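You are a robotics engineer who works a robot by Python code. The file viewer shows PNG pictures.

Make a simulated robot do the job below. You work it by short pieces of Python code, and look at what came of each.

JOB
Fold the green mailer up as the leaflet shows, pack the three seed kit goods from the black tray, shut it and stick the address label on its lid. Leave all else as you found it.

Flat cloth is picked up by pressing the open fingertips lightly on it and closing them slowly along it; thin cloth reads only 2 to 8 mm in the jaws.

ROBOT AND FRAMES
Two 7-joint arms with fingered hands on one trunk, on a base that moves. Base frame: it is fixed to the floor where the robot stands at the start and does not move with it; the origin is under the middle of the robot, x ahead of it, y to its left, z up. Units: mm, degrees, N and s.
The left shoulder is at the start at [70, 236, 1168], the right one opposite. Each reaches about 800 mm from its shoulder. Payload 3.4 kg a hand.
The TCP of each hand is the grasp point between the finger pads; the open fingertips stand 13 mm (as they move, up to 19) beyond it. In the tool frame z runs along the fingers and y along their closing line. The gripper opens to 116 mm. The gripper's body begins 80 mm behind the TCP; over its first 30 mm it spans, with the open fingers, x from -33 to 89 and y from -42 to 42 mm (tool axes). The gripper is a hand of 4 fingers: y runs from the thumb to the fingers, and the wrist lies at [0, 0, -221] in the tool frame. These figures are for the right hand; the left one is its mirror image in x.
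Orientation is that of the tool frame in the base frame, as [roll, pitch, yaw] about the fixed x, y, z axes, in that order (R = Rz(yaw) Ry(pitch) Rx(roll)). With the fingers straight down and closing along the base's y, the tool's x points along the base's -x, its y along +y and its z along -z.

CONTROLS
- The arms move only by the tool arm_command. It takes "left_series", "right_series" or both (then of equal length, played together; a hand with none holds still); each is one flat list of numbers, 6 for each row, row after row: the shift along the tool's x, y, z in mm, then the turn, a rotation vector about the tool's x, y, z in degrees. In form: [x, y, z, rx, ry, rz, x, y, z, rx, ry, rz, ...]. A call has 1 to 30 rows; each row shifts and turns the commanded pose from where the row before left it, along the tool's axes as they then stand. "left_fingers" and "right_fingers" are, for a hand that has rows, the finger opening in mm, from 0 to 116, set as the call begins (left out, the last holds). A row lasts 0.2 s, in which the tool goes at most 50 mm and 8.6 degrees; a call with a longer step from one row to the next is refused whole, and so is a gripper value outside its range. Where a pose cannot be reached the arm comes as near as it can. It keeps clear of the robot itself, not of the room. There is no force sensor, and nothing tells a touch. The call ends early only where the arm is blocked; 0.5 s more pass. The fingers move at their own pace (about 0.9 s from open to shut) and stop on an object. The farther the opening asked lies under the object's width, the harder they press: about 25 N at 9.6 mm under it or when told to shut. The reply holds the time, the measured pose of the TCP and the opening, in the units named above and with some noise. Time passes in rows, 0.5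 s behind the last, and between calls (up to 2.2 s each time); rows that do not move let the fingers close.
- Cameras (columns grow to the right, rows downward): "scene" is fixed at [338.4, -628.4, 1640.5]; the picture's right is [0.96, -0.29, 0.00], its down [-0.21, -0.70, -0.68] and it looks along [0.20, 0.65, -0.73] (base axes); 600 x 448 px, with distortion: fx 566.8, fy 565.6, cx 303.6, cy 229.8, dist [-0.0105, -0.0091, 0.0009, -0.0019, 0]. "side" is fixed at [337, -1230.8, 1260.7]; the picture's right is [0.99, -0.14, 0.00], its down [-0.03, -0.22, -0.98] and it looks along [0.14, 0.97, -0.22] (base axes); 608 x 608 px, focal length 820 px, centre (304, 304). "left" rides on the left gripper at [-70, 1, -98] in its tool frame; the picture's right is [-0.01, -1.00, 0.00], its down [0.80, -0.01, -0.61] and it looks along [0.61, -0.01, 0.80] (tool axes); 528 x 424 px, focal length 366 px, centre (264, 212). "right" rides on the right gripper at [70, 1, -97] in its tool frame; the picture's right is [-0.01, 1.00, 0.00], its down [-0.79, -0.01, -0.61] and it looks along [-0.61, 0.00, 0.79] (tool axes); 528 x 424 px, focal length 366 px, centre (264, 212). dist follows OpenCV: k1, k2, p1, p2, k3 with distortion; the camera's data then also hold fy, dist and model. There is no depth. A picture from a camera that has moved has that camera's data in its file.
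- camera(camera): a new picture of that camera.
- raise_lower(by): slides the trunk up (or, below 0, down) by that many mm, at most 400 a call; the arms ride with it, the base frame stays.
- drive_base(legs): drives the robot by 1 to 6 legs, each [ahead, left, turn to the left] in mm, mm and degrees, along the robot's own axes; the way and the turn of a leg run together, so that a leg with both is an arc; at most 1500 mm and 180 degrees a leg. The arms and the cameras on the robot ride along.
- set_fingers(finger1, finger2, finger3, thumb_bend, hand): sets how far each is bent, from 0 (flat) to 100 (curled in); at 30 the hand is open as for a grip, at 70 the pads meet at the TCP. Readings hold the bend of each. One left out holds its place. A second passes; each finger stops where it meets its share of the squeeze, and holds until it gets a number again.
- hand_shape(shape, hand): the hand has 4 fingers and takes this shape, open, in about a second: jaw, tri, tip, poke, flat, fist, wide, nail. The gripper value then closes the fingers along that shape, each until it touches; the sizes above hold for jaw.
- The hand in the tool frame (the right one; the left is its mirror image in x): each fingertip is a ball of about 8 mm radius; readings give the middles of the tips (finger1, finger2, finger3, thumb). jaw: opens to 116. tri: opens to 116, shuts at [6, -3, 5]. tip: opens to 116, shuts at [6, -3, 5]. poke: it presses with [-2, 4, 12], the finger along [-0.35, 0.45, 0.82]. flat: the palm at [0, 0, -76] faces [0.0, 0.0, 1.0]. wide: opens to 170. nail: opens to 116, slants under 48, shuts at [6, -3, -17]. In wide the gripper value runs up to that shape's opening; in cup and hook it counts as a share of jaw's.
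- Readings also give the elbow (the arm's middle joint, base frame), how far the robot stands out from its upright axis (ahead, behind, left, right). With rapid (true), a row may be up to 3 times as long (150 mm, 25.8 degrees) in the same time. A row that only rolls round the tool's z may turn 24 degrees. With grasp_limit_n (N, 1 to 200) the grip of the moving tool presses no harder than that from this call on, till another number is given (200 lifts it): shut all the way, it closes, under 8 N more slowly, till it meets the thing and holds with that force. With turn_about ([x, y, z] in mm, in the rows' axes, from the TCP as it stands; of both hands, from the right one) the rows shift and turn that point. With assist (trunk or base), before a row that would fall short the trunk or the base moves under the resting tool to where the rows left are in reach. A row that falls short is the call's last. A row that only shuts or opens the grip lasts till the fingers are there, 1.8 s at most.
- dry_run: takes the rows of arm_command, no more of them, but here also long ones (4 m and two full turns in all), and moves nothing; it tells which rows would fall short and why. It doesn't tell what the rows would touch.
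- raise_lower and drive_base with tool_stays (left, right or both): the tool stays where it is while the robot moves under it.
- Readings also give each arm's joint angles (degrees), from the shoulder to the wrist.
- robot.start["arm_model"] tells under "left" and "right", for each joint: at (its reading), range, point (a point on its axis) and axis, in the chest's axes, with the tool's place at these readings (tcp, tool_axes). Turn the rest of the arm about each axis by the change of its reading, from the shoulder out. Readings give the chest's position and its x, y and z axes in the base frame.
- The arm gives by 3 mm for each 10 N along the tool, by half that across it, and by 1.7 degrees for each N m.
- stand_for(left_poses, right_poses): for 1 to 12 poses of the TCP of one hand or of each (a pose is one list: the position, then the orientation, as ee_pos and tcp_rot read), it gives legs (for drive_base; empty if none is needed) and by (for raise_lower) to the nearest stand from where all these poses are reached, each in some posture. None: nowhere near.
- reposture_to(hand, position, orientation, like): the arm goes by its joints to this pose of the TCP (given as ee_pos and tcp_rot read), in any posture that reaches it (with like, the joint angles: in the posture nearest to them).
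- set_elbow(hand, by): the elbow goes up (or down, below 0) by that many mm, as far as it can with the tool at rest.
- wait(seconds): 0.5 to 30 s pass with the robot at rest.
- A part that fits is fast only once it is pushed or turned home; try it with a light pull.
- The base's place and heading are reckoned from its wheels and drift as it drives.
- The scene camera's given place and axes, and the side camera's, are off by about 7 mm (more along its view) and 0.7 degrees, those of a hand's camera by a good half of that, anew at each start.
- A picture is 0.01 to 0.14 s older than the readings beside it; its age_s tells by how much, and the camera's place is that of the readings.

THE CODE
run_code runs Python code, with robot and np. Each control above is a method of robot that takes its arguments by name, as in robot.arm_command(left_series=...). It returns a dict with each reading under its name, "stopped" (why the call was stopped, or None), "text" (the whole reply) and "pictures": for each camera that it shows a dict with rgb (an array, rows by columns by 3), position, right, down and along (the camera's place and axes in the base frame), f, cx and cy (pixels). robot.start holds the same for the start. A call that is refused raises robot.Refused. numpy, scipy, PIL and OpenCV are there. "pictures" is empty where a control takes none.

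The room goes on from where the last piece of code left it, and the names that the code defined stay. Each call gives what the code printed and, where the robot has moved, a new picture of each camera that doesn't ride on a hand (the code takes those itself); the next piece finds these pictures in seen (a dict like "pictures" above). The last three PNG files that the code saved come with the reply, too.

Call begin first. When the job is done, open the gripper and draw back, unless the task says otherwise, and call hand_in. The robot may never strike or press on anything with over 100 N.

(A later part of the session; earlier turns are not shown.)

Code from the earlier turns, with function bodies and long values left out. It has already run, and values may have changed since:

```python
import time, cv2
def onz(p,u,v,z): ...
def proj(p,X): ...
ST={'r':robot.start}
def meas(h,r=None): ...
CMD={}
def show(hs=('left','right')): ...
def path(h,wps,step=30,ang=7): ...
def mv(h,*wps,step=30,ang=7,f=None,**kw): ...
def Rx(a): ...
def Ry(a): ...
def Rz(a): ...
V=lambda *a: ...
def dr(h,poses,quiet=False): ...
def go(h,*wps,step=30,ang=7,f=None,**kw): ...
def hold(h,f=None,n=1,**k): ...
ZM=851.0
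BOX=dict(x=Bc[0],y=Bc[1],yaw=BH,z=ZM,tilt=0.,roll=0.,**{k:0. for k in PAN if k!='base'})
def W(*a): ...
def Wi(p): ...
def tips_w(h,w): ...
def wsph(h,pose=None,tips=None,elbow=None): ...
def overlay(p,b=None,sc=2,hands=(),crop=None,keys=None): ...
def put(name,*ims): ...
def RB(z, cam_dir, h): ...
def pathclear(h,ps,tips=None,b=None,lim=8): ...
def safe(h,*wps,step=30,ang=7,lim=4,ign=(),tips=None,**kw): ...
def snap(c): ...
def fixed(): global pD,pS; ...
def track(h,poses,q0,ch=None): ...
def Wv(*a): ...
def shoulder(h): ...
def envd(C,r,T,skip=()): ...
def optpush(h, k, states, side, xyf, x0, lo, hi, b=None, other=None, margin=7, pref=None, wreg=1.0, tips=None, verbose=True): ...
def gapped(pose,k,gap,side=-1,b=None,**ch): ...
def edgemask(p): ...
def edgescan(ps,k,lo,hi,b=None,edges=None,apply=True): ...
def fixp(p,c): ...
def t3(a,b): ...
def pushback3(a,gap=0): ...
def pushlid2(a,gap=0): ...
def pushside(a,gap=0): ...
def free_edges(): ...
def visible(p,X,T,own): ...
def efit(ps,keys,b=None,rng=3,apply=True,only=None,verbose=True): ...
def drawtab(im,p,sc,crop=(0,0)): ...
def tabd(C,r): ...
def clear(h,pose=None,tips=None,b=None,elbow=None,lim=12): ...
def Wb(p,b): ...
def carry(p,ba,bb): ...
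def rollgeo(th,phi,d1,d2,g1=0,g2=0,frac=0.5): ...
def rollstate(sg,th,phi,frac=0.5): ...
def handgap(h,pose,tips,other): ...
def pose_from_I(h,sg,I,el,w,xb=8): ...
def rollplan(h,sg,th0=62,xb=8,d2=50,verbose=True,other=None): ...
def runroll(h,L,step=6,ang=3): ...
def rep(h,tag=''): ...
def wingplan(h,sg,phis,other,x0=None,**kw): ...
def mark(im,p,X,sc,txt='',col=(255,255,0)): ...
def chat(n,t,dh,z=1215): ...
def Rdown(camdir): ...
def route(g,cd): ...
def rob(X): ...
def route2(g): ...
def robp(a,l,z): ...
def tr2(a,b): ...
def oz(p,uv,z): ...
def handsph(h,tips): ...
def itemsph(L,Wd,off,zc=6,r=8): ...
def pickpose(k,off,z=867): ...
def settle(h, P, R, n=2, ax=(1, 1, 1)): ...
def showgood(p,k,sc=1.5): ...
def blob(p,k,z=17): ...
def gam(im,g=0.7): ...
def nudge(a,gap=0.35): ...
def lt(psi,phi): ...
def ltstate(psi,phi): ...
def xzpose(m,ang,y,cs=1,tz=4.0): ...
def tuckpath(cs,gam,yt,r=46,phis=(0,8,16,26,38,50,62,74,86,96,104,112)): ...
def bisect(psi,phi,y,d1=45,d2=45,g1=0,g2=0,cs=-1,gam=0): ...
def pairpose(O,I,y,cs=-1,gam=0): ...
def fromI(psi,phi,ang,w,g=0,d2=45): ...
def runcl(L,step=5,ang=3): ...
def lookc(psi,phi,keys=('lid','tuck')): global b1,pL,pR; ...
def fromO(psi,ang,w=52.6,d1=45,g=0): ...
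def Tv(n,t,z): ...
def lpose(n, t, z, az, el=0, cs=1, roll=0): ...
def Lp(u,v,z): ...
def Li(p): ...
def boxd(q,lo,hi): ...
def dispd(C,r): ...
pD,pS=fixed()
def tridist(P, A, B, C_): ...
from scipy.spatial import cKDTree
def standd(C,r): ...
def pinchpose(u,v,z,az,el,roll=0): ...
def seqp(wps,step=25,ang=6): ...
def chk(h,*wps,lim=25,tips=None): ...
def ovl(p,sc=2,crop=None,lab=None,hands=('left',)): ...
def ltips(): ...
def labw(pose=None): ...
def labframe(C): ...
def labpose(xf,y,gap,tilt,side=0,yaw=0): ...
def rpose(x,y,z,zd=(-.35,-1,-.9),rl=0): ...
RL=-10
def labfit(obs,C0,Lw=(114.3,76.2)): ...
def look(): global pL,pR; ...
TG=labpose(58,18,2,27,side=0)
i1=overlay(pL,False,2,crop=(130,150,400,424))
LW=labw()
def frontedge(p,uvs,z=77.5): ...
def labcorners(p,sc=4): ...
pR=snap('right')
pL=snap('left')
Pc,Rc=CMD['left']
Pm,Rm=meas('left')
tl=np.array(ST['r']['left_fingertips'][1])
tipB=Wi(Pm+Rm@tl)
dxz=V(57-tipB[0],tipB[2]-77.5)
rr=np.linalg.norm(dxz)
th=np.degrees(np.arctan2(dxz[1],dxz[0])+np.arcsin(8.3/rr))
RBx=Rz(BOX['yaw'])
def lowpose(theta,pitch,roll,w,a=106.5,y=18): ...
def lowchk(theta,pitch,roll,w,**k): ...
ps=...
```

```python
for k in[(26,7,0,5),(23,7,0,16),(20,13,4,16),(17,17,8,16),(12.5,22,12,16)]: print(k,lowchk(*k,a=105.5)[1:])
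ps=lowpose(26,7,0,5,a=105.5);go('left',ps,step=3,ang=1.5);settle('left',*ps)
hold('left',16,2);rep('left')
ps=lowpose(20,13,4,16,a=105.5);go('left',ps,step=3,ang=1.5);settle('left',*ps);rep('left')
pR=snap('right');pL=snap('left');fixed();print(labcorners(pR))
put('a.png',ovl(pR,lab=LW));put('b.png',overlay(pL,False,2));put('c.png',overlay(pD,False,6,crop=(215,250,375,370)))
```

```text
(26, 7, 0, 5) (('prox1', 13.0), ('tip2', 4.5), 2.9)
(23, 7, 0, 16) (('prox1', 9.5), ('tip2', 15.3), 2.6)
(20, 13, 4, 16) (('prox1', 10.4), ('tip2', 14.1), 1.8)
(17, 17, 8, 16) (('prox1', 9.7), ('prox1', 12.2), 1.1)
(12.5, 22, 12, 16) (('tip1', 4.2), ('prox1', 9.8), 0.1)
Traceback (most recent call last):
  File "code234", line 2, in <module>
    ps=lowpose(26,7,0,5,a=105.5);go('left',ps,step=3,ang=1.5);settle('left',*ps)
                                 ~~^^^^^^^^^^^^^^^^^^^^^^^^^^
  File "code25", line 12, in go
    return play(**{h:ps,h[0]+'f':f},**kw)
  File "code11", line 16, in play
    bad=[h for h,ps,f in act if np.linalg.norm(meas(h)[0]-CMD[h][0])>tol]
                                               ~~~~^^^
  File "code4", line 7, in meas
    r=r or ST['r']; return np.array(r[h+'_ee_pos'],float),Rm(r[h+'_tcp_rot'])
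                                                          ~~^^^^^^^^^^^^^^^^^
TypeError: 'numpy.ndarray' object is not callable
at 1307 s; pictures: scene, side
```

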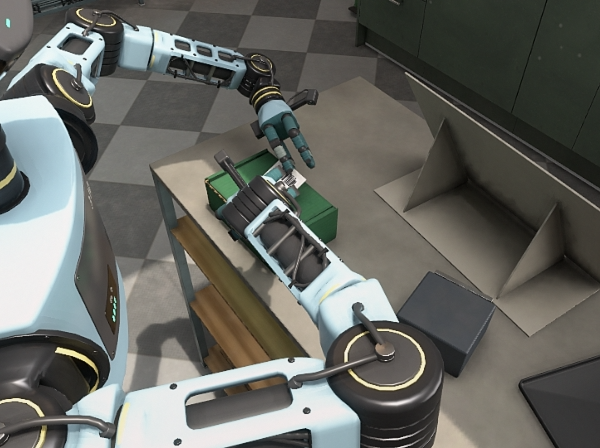

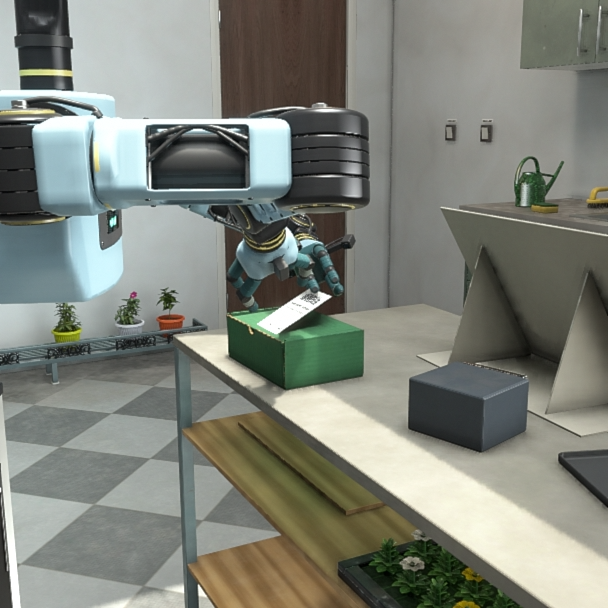

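```python
def Rm(e): return Rz(e[2])@Ry(e[1])@Rx(e[0])
import types
mine={'th','rr','tl','Pc','Rc','Pm','P0','R0','G','TC','SP','LT','LC','TG','ZL','ZD','RL','EL','AZ','RG','LW','Cw','Cb','oth','gl','mid','via','wp','F_','o_','RBx','Q','E','C','N','P','R','cp','cA','q0','q1'}
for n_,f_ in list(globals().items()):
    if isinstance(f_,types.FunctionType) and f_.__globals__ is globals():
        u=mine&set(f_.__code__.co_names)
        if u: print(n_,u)
show(['left'])
settle('left',*lowpose(26,7,0,5,a=105.5))
hold('left',16,2);rep('left')
ps=lowpose(20,13,4,16,a=105.5);go('left',ps,step=3,ang=1.5);settle('left',*ps);rep('left')
pR=snap('right');pL=snap('left');fixed();print(labcorners(pR))
put('a.png',ovl(pR,lab=LW));put('b.png',overlay(pL,False,2));put('c.png',overlay(pD,False,6,crop=(215,250,375,370)))
```

```text
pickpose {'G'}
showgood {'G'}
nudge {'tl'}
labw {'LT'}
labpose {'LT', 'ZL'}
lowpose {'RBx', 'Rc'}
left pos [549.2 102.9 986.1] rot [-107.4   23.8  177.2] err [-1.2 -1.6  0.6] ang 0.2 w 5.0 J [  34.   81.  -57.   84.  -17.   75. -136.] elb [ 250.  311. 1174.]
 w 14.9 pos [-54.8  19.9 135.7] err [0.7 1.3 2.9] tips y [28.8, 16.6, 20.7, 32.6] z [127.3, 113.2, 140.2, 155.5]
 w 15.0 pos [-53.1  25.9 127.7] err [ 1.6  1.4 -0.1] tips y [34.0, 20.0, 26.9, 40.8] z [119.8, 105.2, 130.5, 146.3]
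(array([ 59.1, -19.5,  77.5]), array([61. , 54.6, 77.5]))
at 1312 s; pictures: scene, side, a.png, b.png, c.png
```

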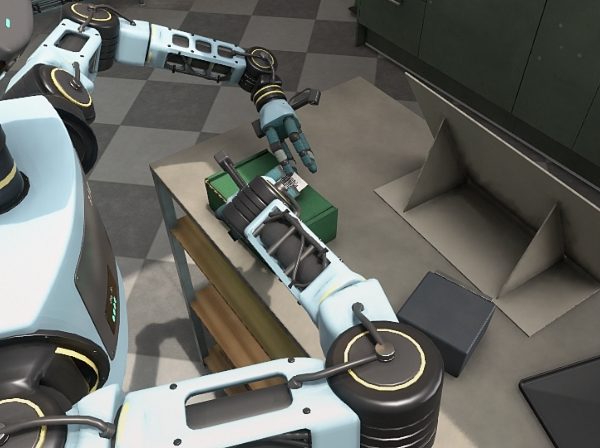

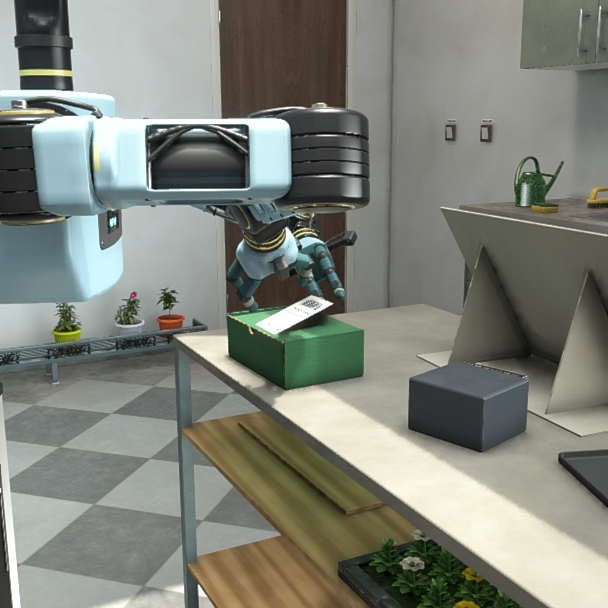

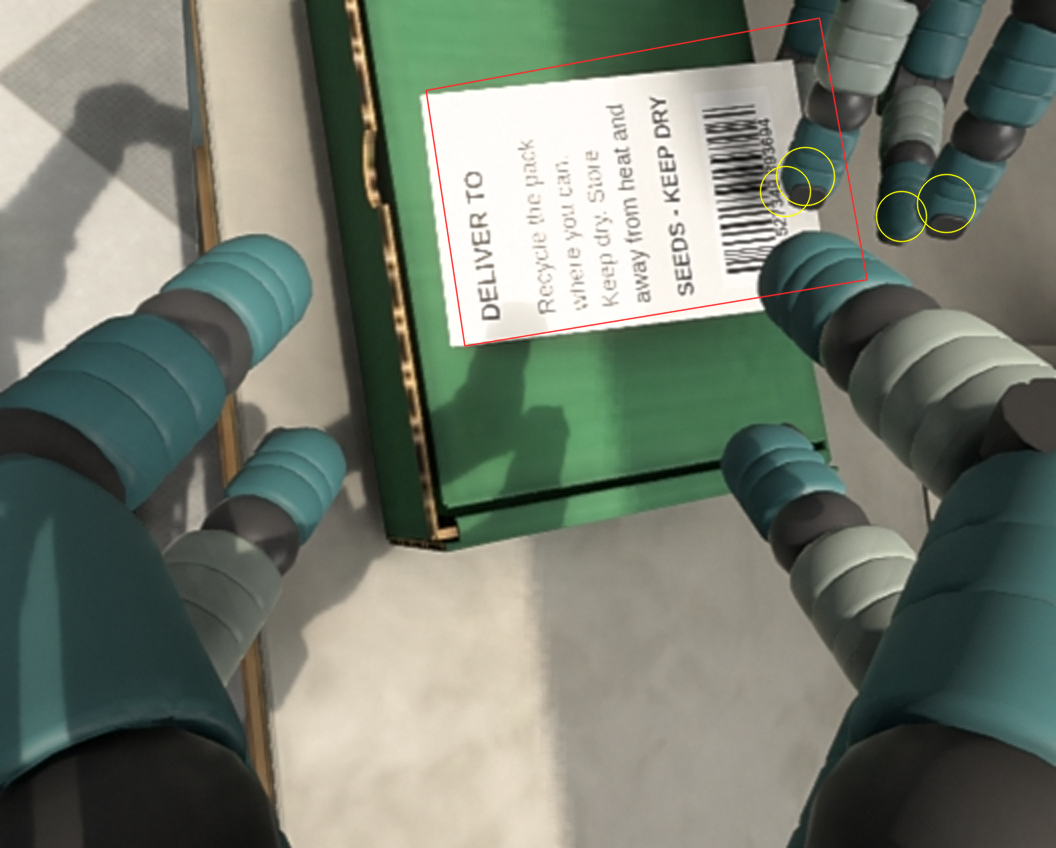

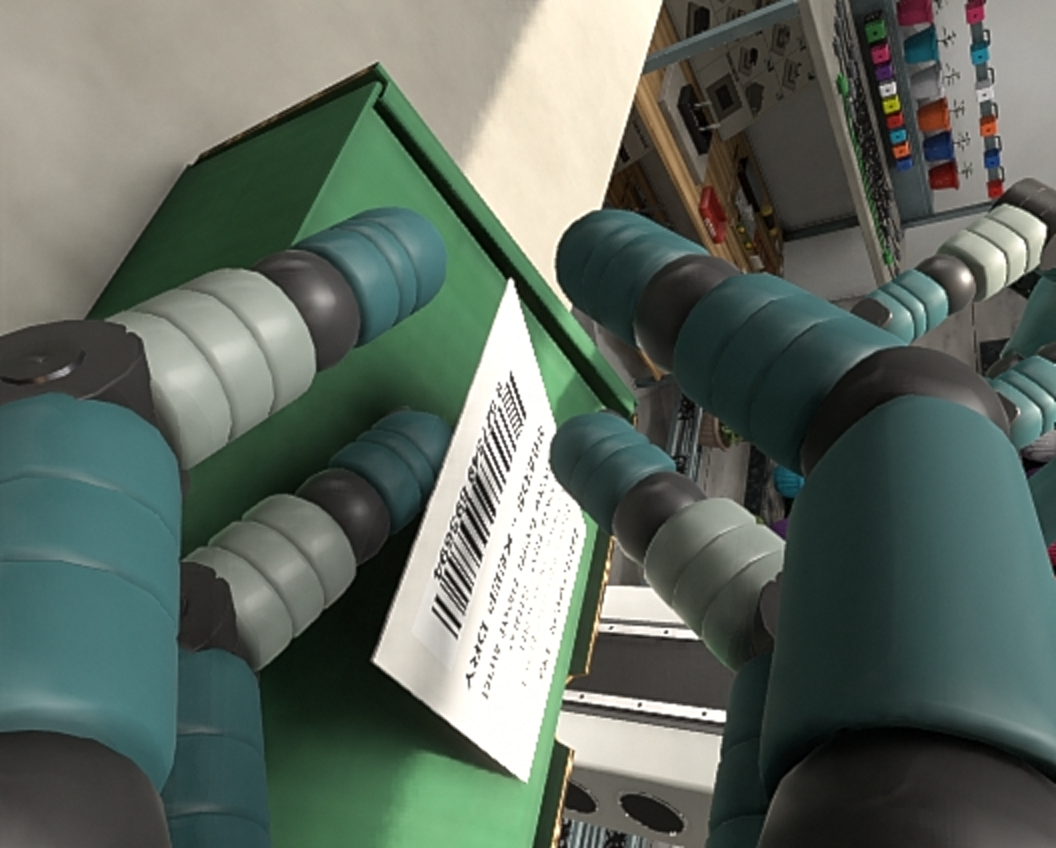

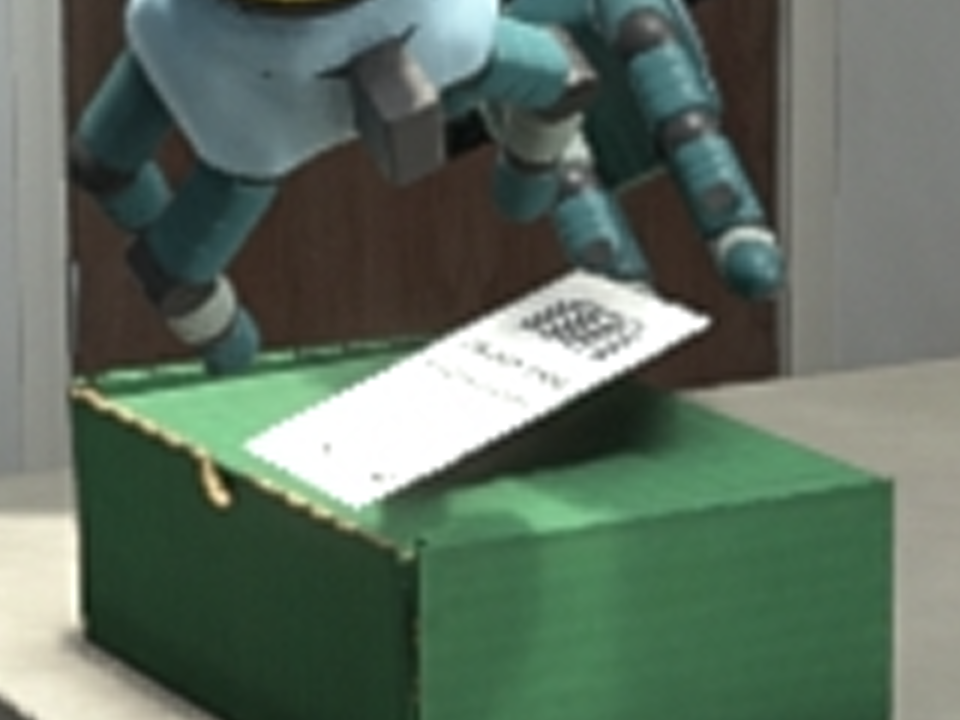

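```python
ps=lowpose(13,22,11,16,a=105.5,y=16.5);ps=(ps[0]+Wv(-2.5,0,0),ps[1])
print(Wi(CMD['left'][0]),Wi(ps[0]))
go('left',ps,step=2,ang=1.5);rep('left')
pR=snap('right');pL=snap('left');fixed();print(labcorners(pR))
put('a.png',ovl(pR,lab=LW));put('b.png',overlay(pL,False,2));put('c.png',overlay(pD,False,6,crop=(215,250,375,370)))
```

```text
[-54.7  24.5 127.8] [-55.5  26.7 115.7]
 w 15.0 pos [-54.   27.1 117.1] err [1.4 0.4 1.4] tips y [35.1, 17.6, 27.4, 45.0] z [110.8, 95.1, 116.7, 133.7]
(array([ 60.3, -19.4,  77.5]), array([61.6, 54.6, 77.5]))
at 1314 s; pictures: scene, side, a.png, b.png, c.png
```

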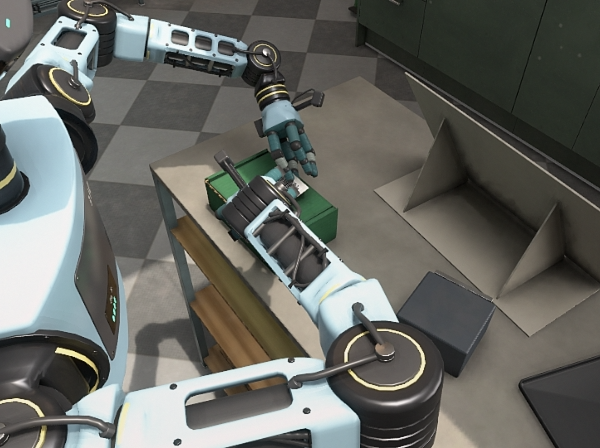

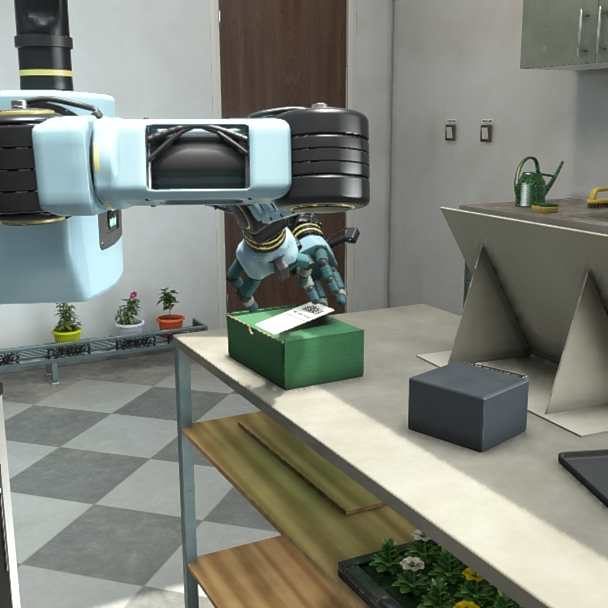

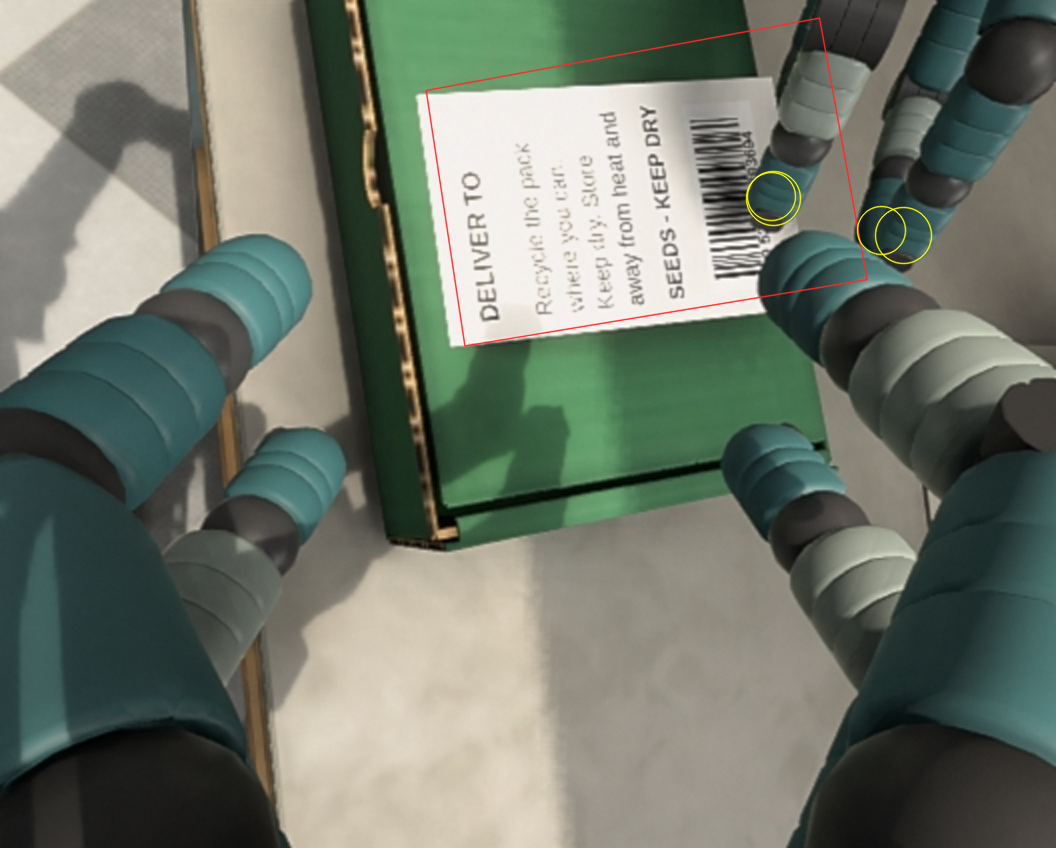

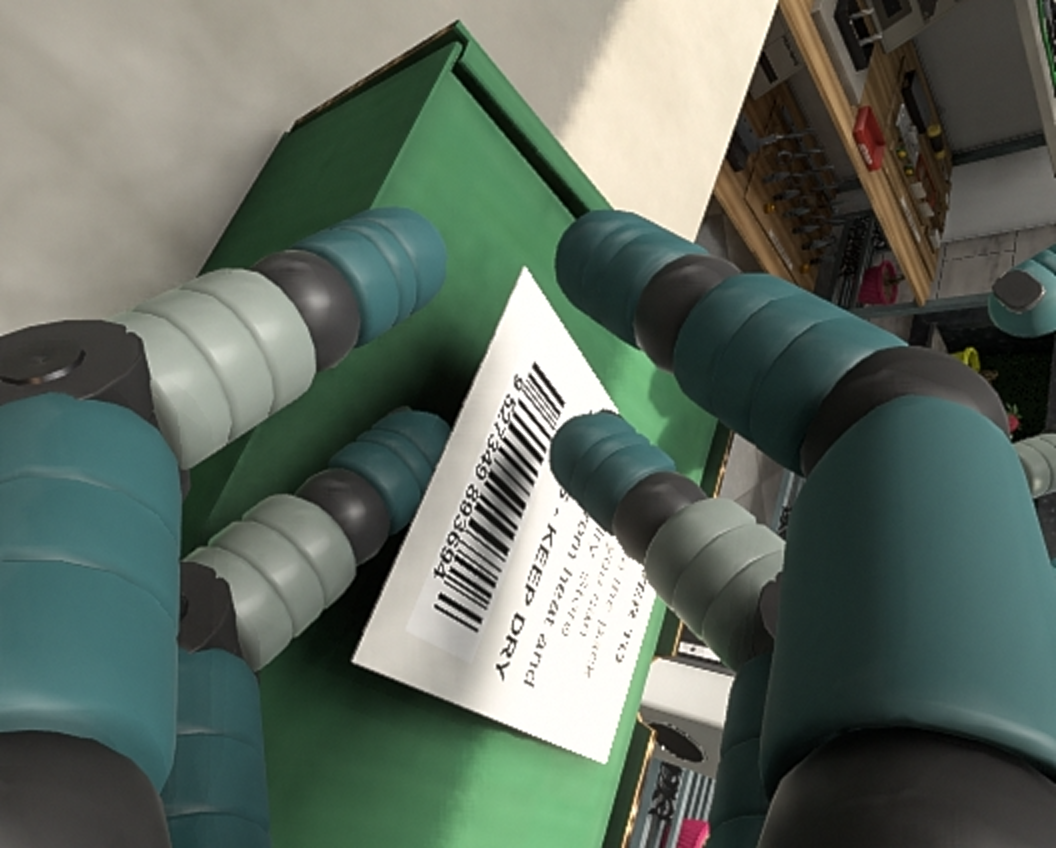

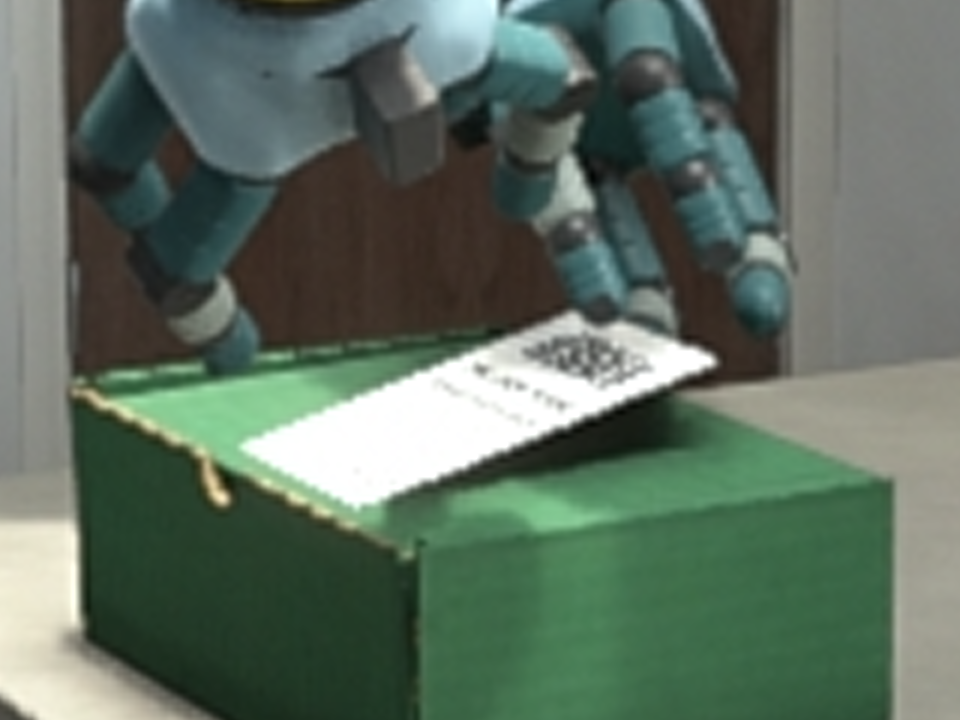

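```python
mv('left',(CMD['left'][0]+Wv(-2,0,-3.5),None),step=2);rep('left')
mv('left',(CMD['left'][0]+Wv(-28,0,1),None),step=9);rep('left')
pR=snap('right');pL=snap('left');fixed();print(labcorners(pR))
put('a.png',overlay(pR,None,2,keys=('lid',)));put('b.png',overlay(pL,False,2));put('c.png',overlay(pD,False,6,crop=(215,250,375,370)))
```

```text
w 15.0 pos [-55.8  26.9 112.2] err [ 1.6  0.1 -0. ] tips y [34.9, 17.3, 27.1, 44.8] z [105.8, 90.2, 111.9, 128.8]
 w 15.0 pos [-84.5  26.5 114.6] err [ 0.9 -0.3  1.4] tips y [34.5, 16.9, 26.7, 44.4] z [108.2, 92.6, 114.3, 131.2]
(array([ 62. , -19.8,  77.5]), array([62.8, 54.6, 77.5]))
at 1316 s; pictures: scene, side, a.png, b.png, c.png
```

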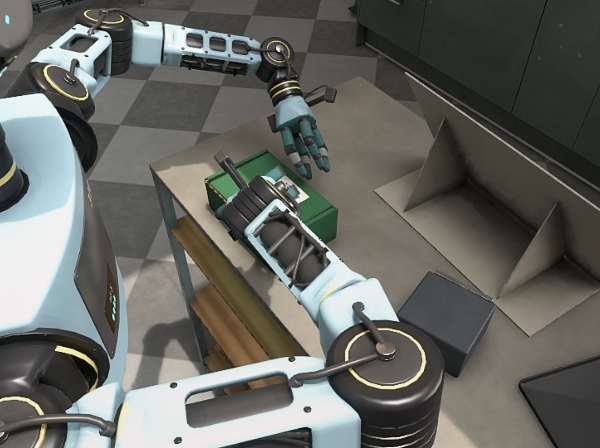

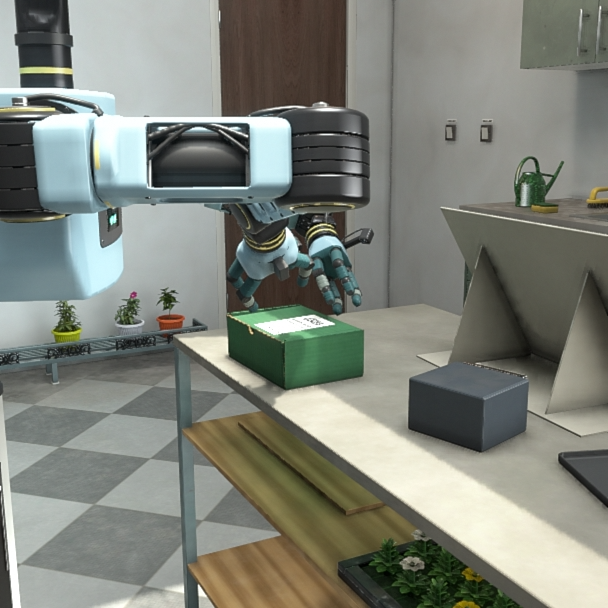

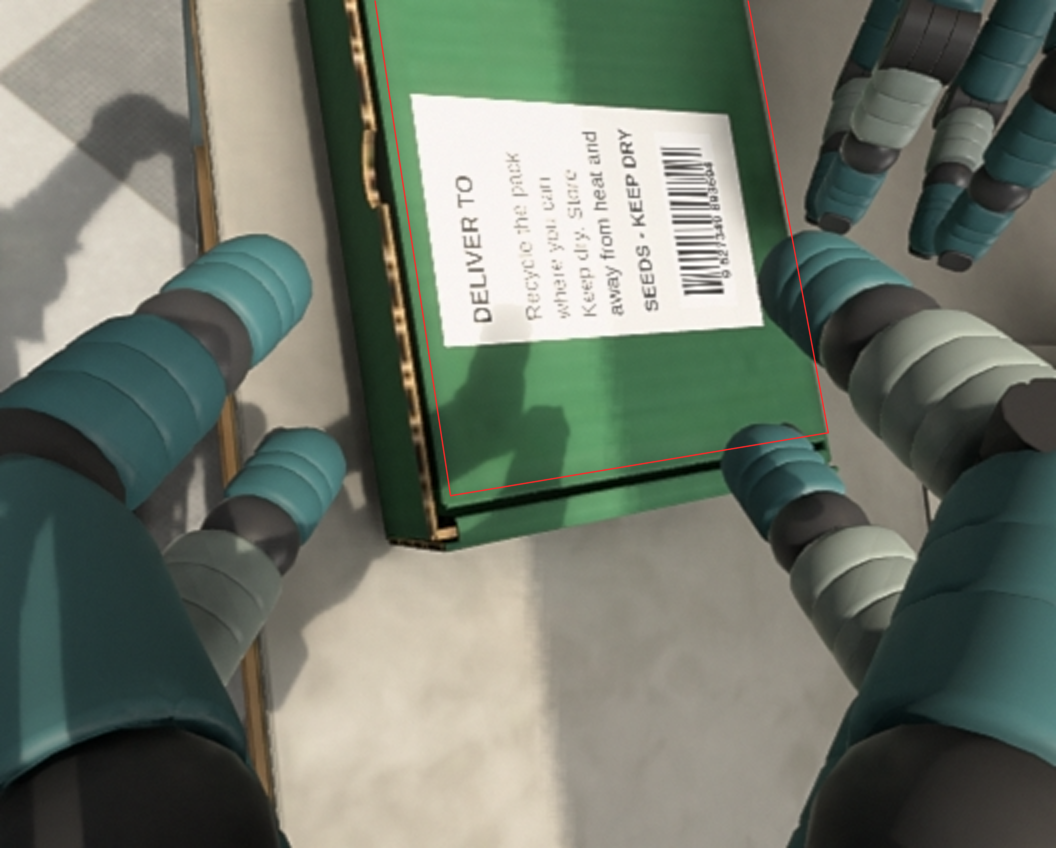

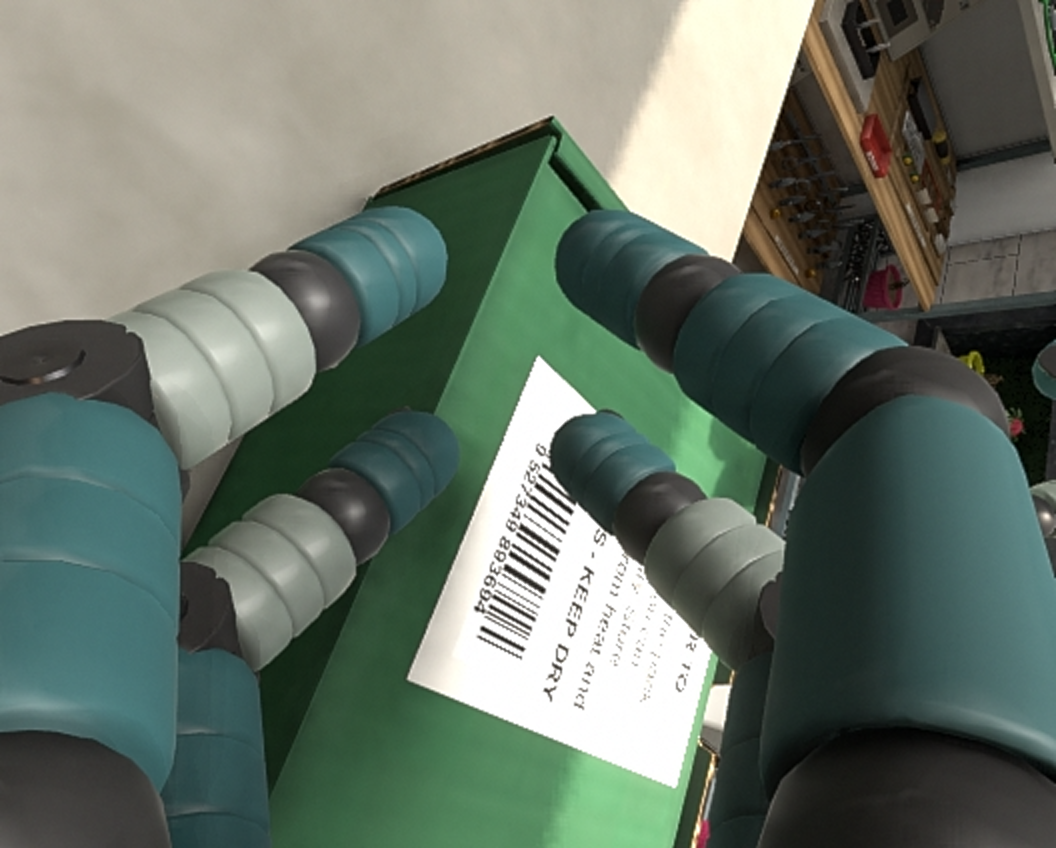

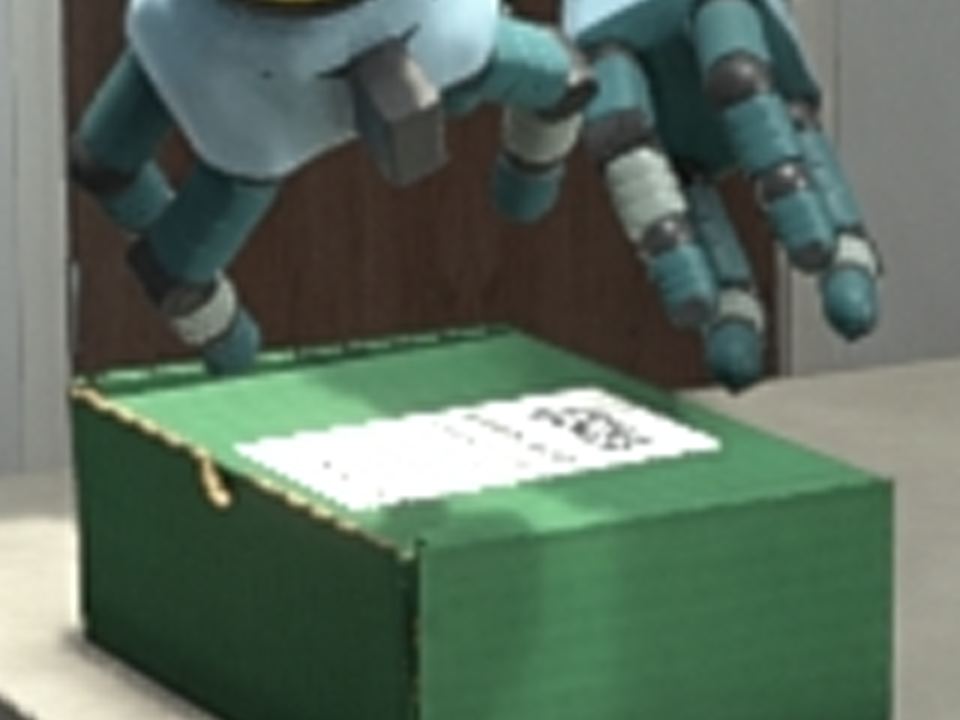

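```python
safe('right',rpose(130,210,150,(-.6,-1,-.55),RL),lim=15)
safe('left',(CMD['left'][0]+V(0,0,50),None),lim=2)
for cd in[(-1,0,0),(-1,-.3,0),(-1,.3,0)]:
  for zd in [(0,0,-1),(-.15,0,-1)]:
    Rv=RB(V(*zd),cd,'left');wp=[(W(-40,18,170),Rv),(W(5,18,130),Rv),(W(35,18,85),Rv),(W(-25,18,85),Rv)]
    pp=path('left',wp,15,4);mg,Q,E=track('left',pp,ST['r']['left_joint angles']);print(cd,zd,round(mg),Q[-1].round(),dr('left',pp,quiet=True),pathclear('left',pp[:-9],lim=15))
```

```text
(-1, 0, 0) (0, 0, -1) 19 [  56.   74.  -65.  118. -102.   88.  -25.] True {}
(-1, 0, 0) (-0.15, 0, -1) 10 [  50.   77.  -60.  126. -111.   84.  -20.] True {}
(-1, -0.3, 0) (0, 0, -1) 19 [  55.   73.  -64.  118. -102.   88.   -8.] True {}
(-1, -0.3, 0) (-0.15, 0, -1) 10 [  48.   76.  -58.  126. -111.   85.   -3.] True {}
(-1, 0.3, 0) (0, 0, -1) 20 [  57.   74.  -66.  118. -102.   87.  -42.] True {}
(-1, 0.3, 0) (-0.15, 0, -1) 10 [  51.   77.  -62.  126. -111.   84.  -37.] True {}
at 1319 s; pictures: scene, side
```

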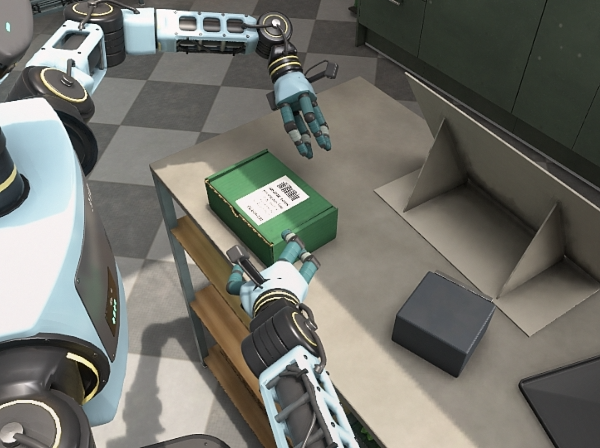

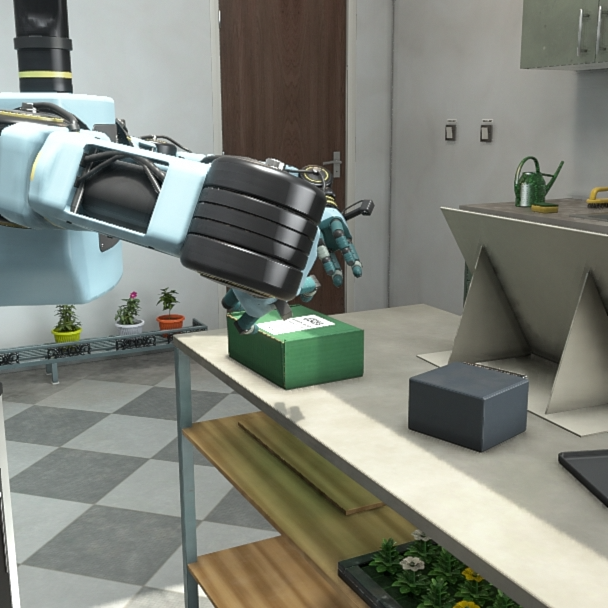

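```python
Rv=RB(V(0,0,-1),(-1,0,0),'left')
safe('left',(W(-40,18,170),Rv),(W(5,17.5,120),Rv),lim=12,step=20,ang=5)
hold('left',0,3,grasp_limit_n=200)
go('left',(W(5,17.5,98),Rv),step=6);settle('left',W(5,17.5,98),Rv);rep('left')
pR0=snap('right');pL0=snap('left')
for i in range(7):
    mv('left',(CMD['left'][0]-V(0,0,2),None),tol=20);print(i,'cmd',Wi(CMD['left'][0]).round(1),end=' ');rep('left')
pR=snap('right');pL=snap('left');fixed()
put('a.png',overlay(pR0,False,2));put('b.png',overlay(pR,False,2));put('c.png',overlay(pL,False,2))
```

```text
w 0.2 pos [ 5.9 16.6 98.3] err [1.4 0.5 1.4] tips y [10.1, 10.6, 20.2, 18.9] z [93.4, 94.8, 94.0, 93.8]
0 cmd [ 4.5 16.1 94.9]  w 0.2 pos [ 7.1 17.5 94.5] err [ 2.5  1.4 -0.4] tips y [11.0, 11.5, 21.0, 19.8] z [89.6, 91.0, 90.2, 90.0]
1 cmd [ 4.5 16.1 92.9]  w 0.2 pos [ 6.1 17.4 92.8] err [ 1.6  1.3 -0.1] tips y [10.9, 11.4, 21.0, 19.7] z [87.9, 89.3, 88.5, 88.3]
2 cmd [ 4.5 16.1 90.9]  w 0.2 pos [ 6.7 16.9 92.5] err [2.1 0.8 1.6] tips y [10.0, 10.9, 20.4, 19.2] z [88.4, 88.9, 88.1, 88.1]
3 cmd [ 4.5 16.1 88.9]  w 0.2 pos [ 6.7 16.9 92.3] err [2.1 0.8 3.4] tips y [10.0, 10.8, 20.4, 19.2] z [88.2, 88.6, 87.9, 87.9]
4 cmd [ 4.5 16.1 86.9]  w 0.2 pos [ 6.7 16.9 92.1] err [2.1 0.8 5.2] tips y [9.9, 10.9, 20.5, 19.1] z [88.1, 88.4, 87.6, 87.7]
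5 cmd [ 4.5 16.1 84.9]  w 0.2 pos [ 6.1 17.2 90.7] err [1.6 1.1 5.8] tips y [10.2, 11.2, 20.8, 19.4] z [86.8, 86.9, 86.1, 86.4]
6 cmd [ 4.5 16.1 82.9]  w 0.2 pos [ 6.2 17.4 90.5] err [1.6 1.3 7.6] tips y [10.4, 11.3, 20.9, 19.6] z [86.6, 86.7, 85.9, 86.2]
at 1330 s; pictures: scene, side, a.png, b.png, c.png
```

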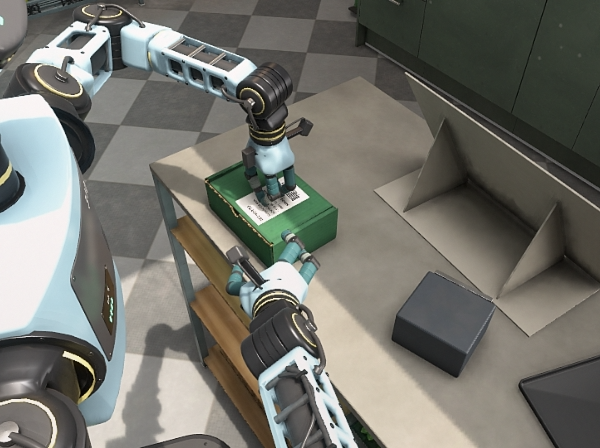

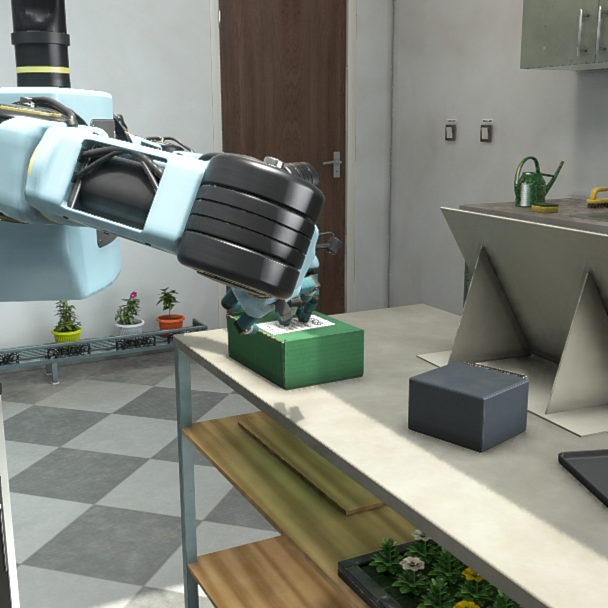

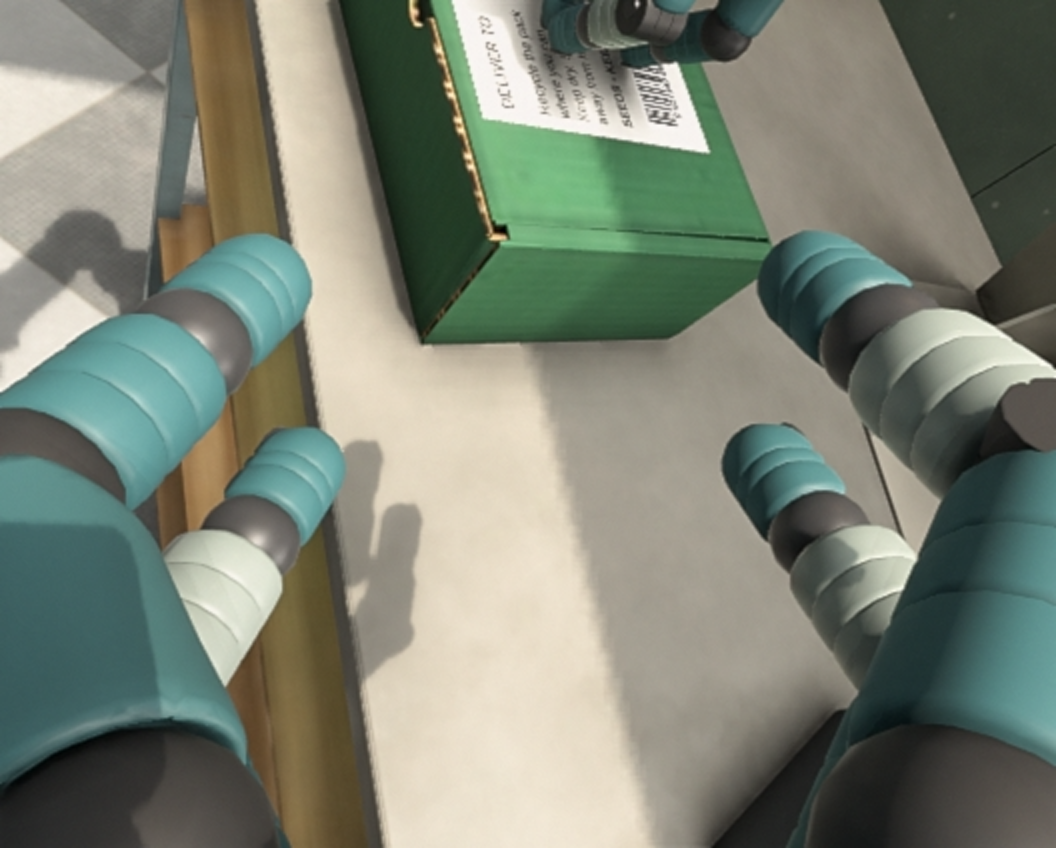

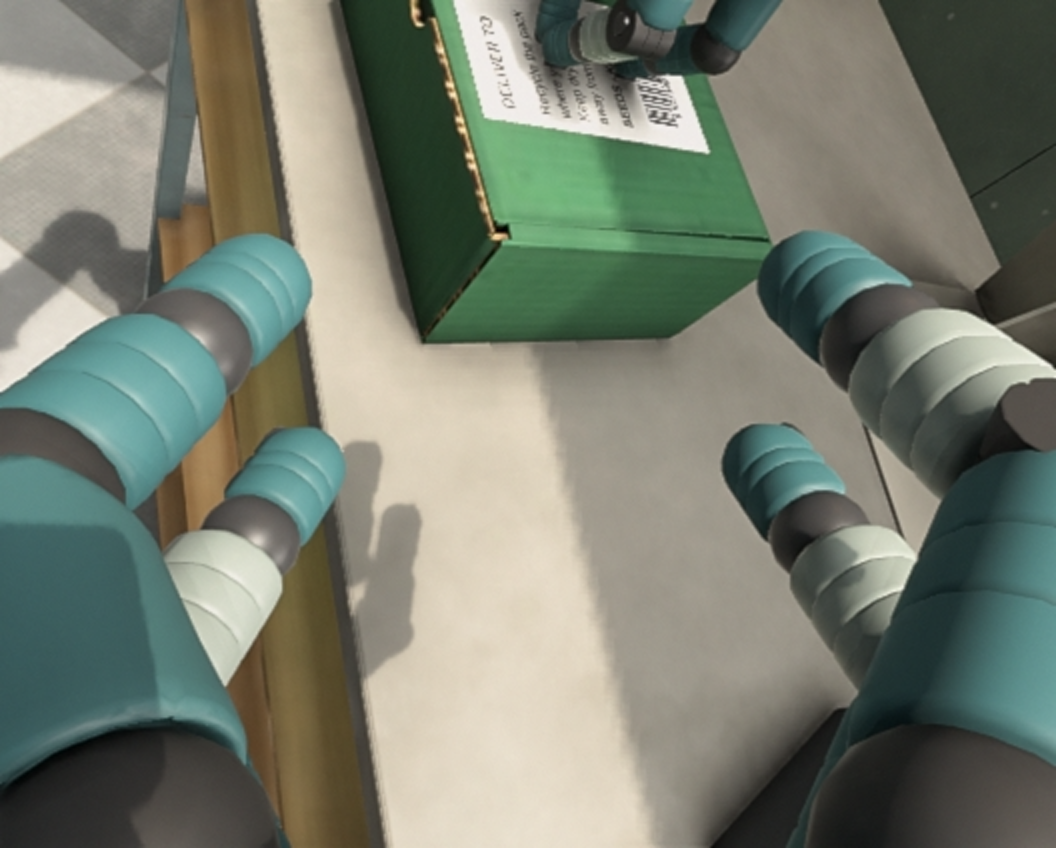

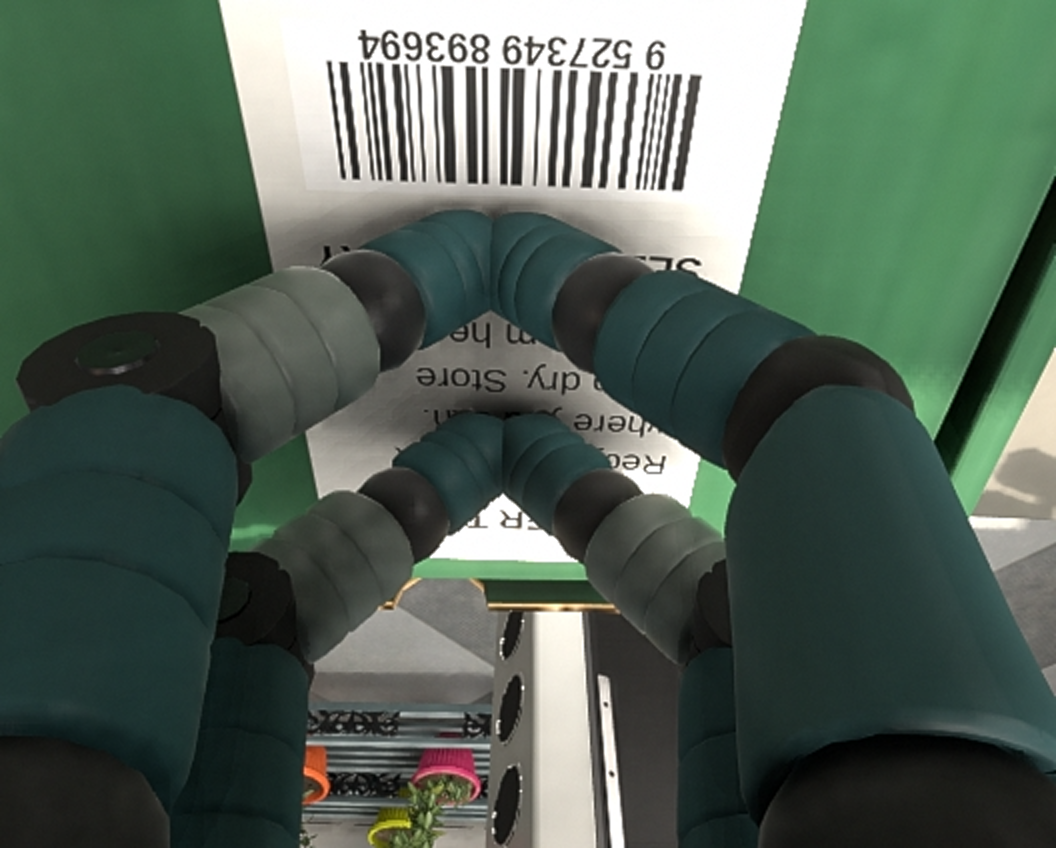

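```python
def presslab(x,y,depth=5.5):
    zc=92.3-(x-5)*0.02
    mv('left',(W(x-1.5,y-1,101),Rv),step=12)
    mv('left',(W(x-1.5,y-1,zc+1),Rv),step=4)
    mv('left',(W(x-1.5,y-1,zc-depth),Rv),step=2,tol=20);hold('left',None,3,tol=20);rep('left',str((x,y)))
    mv('left',(W(x-1.5,y-1,101),Rv),step=5)
mv('left',(CMD['left'][0]+V(0,0,18),None),step=5)
presslab(34,17.5);presslab(-23,17.5)
hold('left',40,3);print(np.array(ST['r']['left_fingertips']))
presslab(34,17.5);presslab(5,17.5);presslab(-23,17.5)
mv('left',(W(-10,17,150),Rv),step=12)
pR=snap('right');pL=snap('left');fixed()
put('b.png',overlay(pR,False,2));put('c.png',overlay(pL,None,2,keys=('lid',)))
```

```text
(34, 17.5) w 0.2 pos [34.6 17.4 91. ] err [2.1 0.9 4.8] tips y [10.4, 11.3, 20.9, 19.6] z [87.0, 87.3, 86.5, 86.6]
(-23, 17.5) w 0.2 pos [-22.4  17.5  92.2] err [2.1 1.  4.8] tips y [10.5, 11.4, 21.0, 19.7] z [88.2, 88.5, 87.7, 87.8]
[[-19.   28.4   4.2]
 [ 18.3  28.    5.3]
 [ 18.8 -27.    4. ]
 [-17.9 -27.7   5.3]]
(34, 17.5) w 40.5 pos [33.5 19.3 90.5] err [1.  2.8 4.3] tips y [-7.9, -8.7, 46.3, 47.7] z [87.4, 85.0, 86.3, 87.4]
(5, 17.5) w 39.2 pos [ 6.1 17.9 93.8] err [2.6 1.4 7. ] tips y [-10.7, -10.1, 44.9, 45.7] z [89.3, 88.4, 89.6, 89.3]
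(-23, 17.5) w 39.7 pos [-21.5  18.1  92.1] err [3.  1.6 4.7] tips y [-9.7, -9.9, 46.1, 45.9] z [88.5, 86.6, 86.5, 88.8]
at 1359 s; pictures: scene, side, b.png, c.png
```

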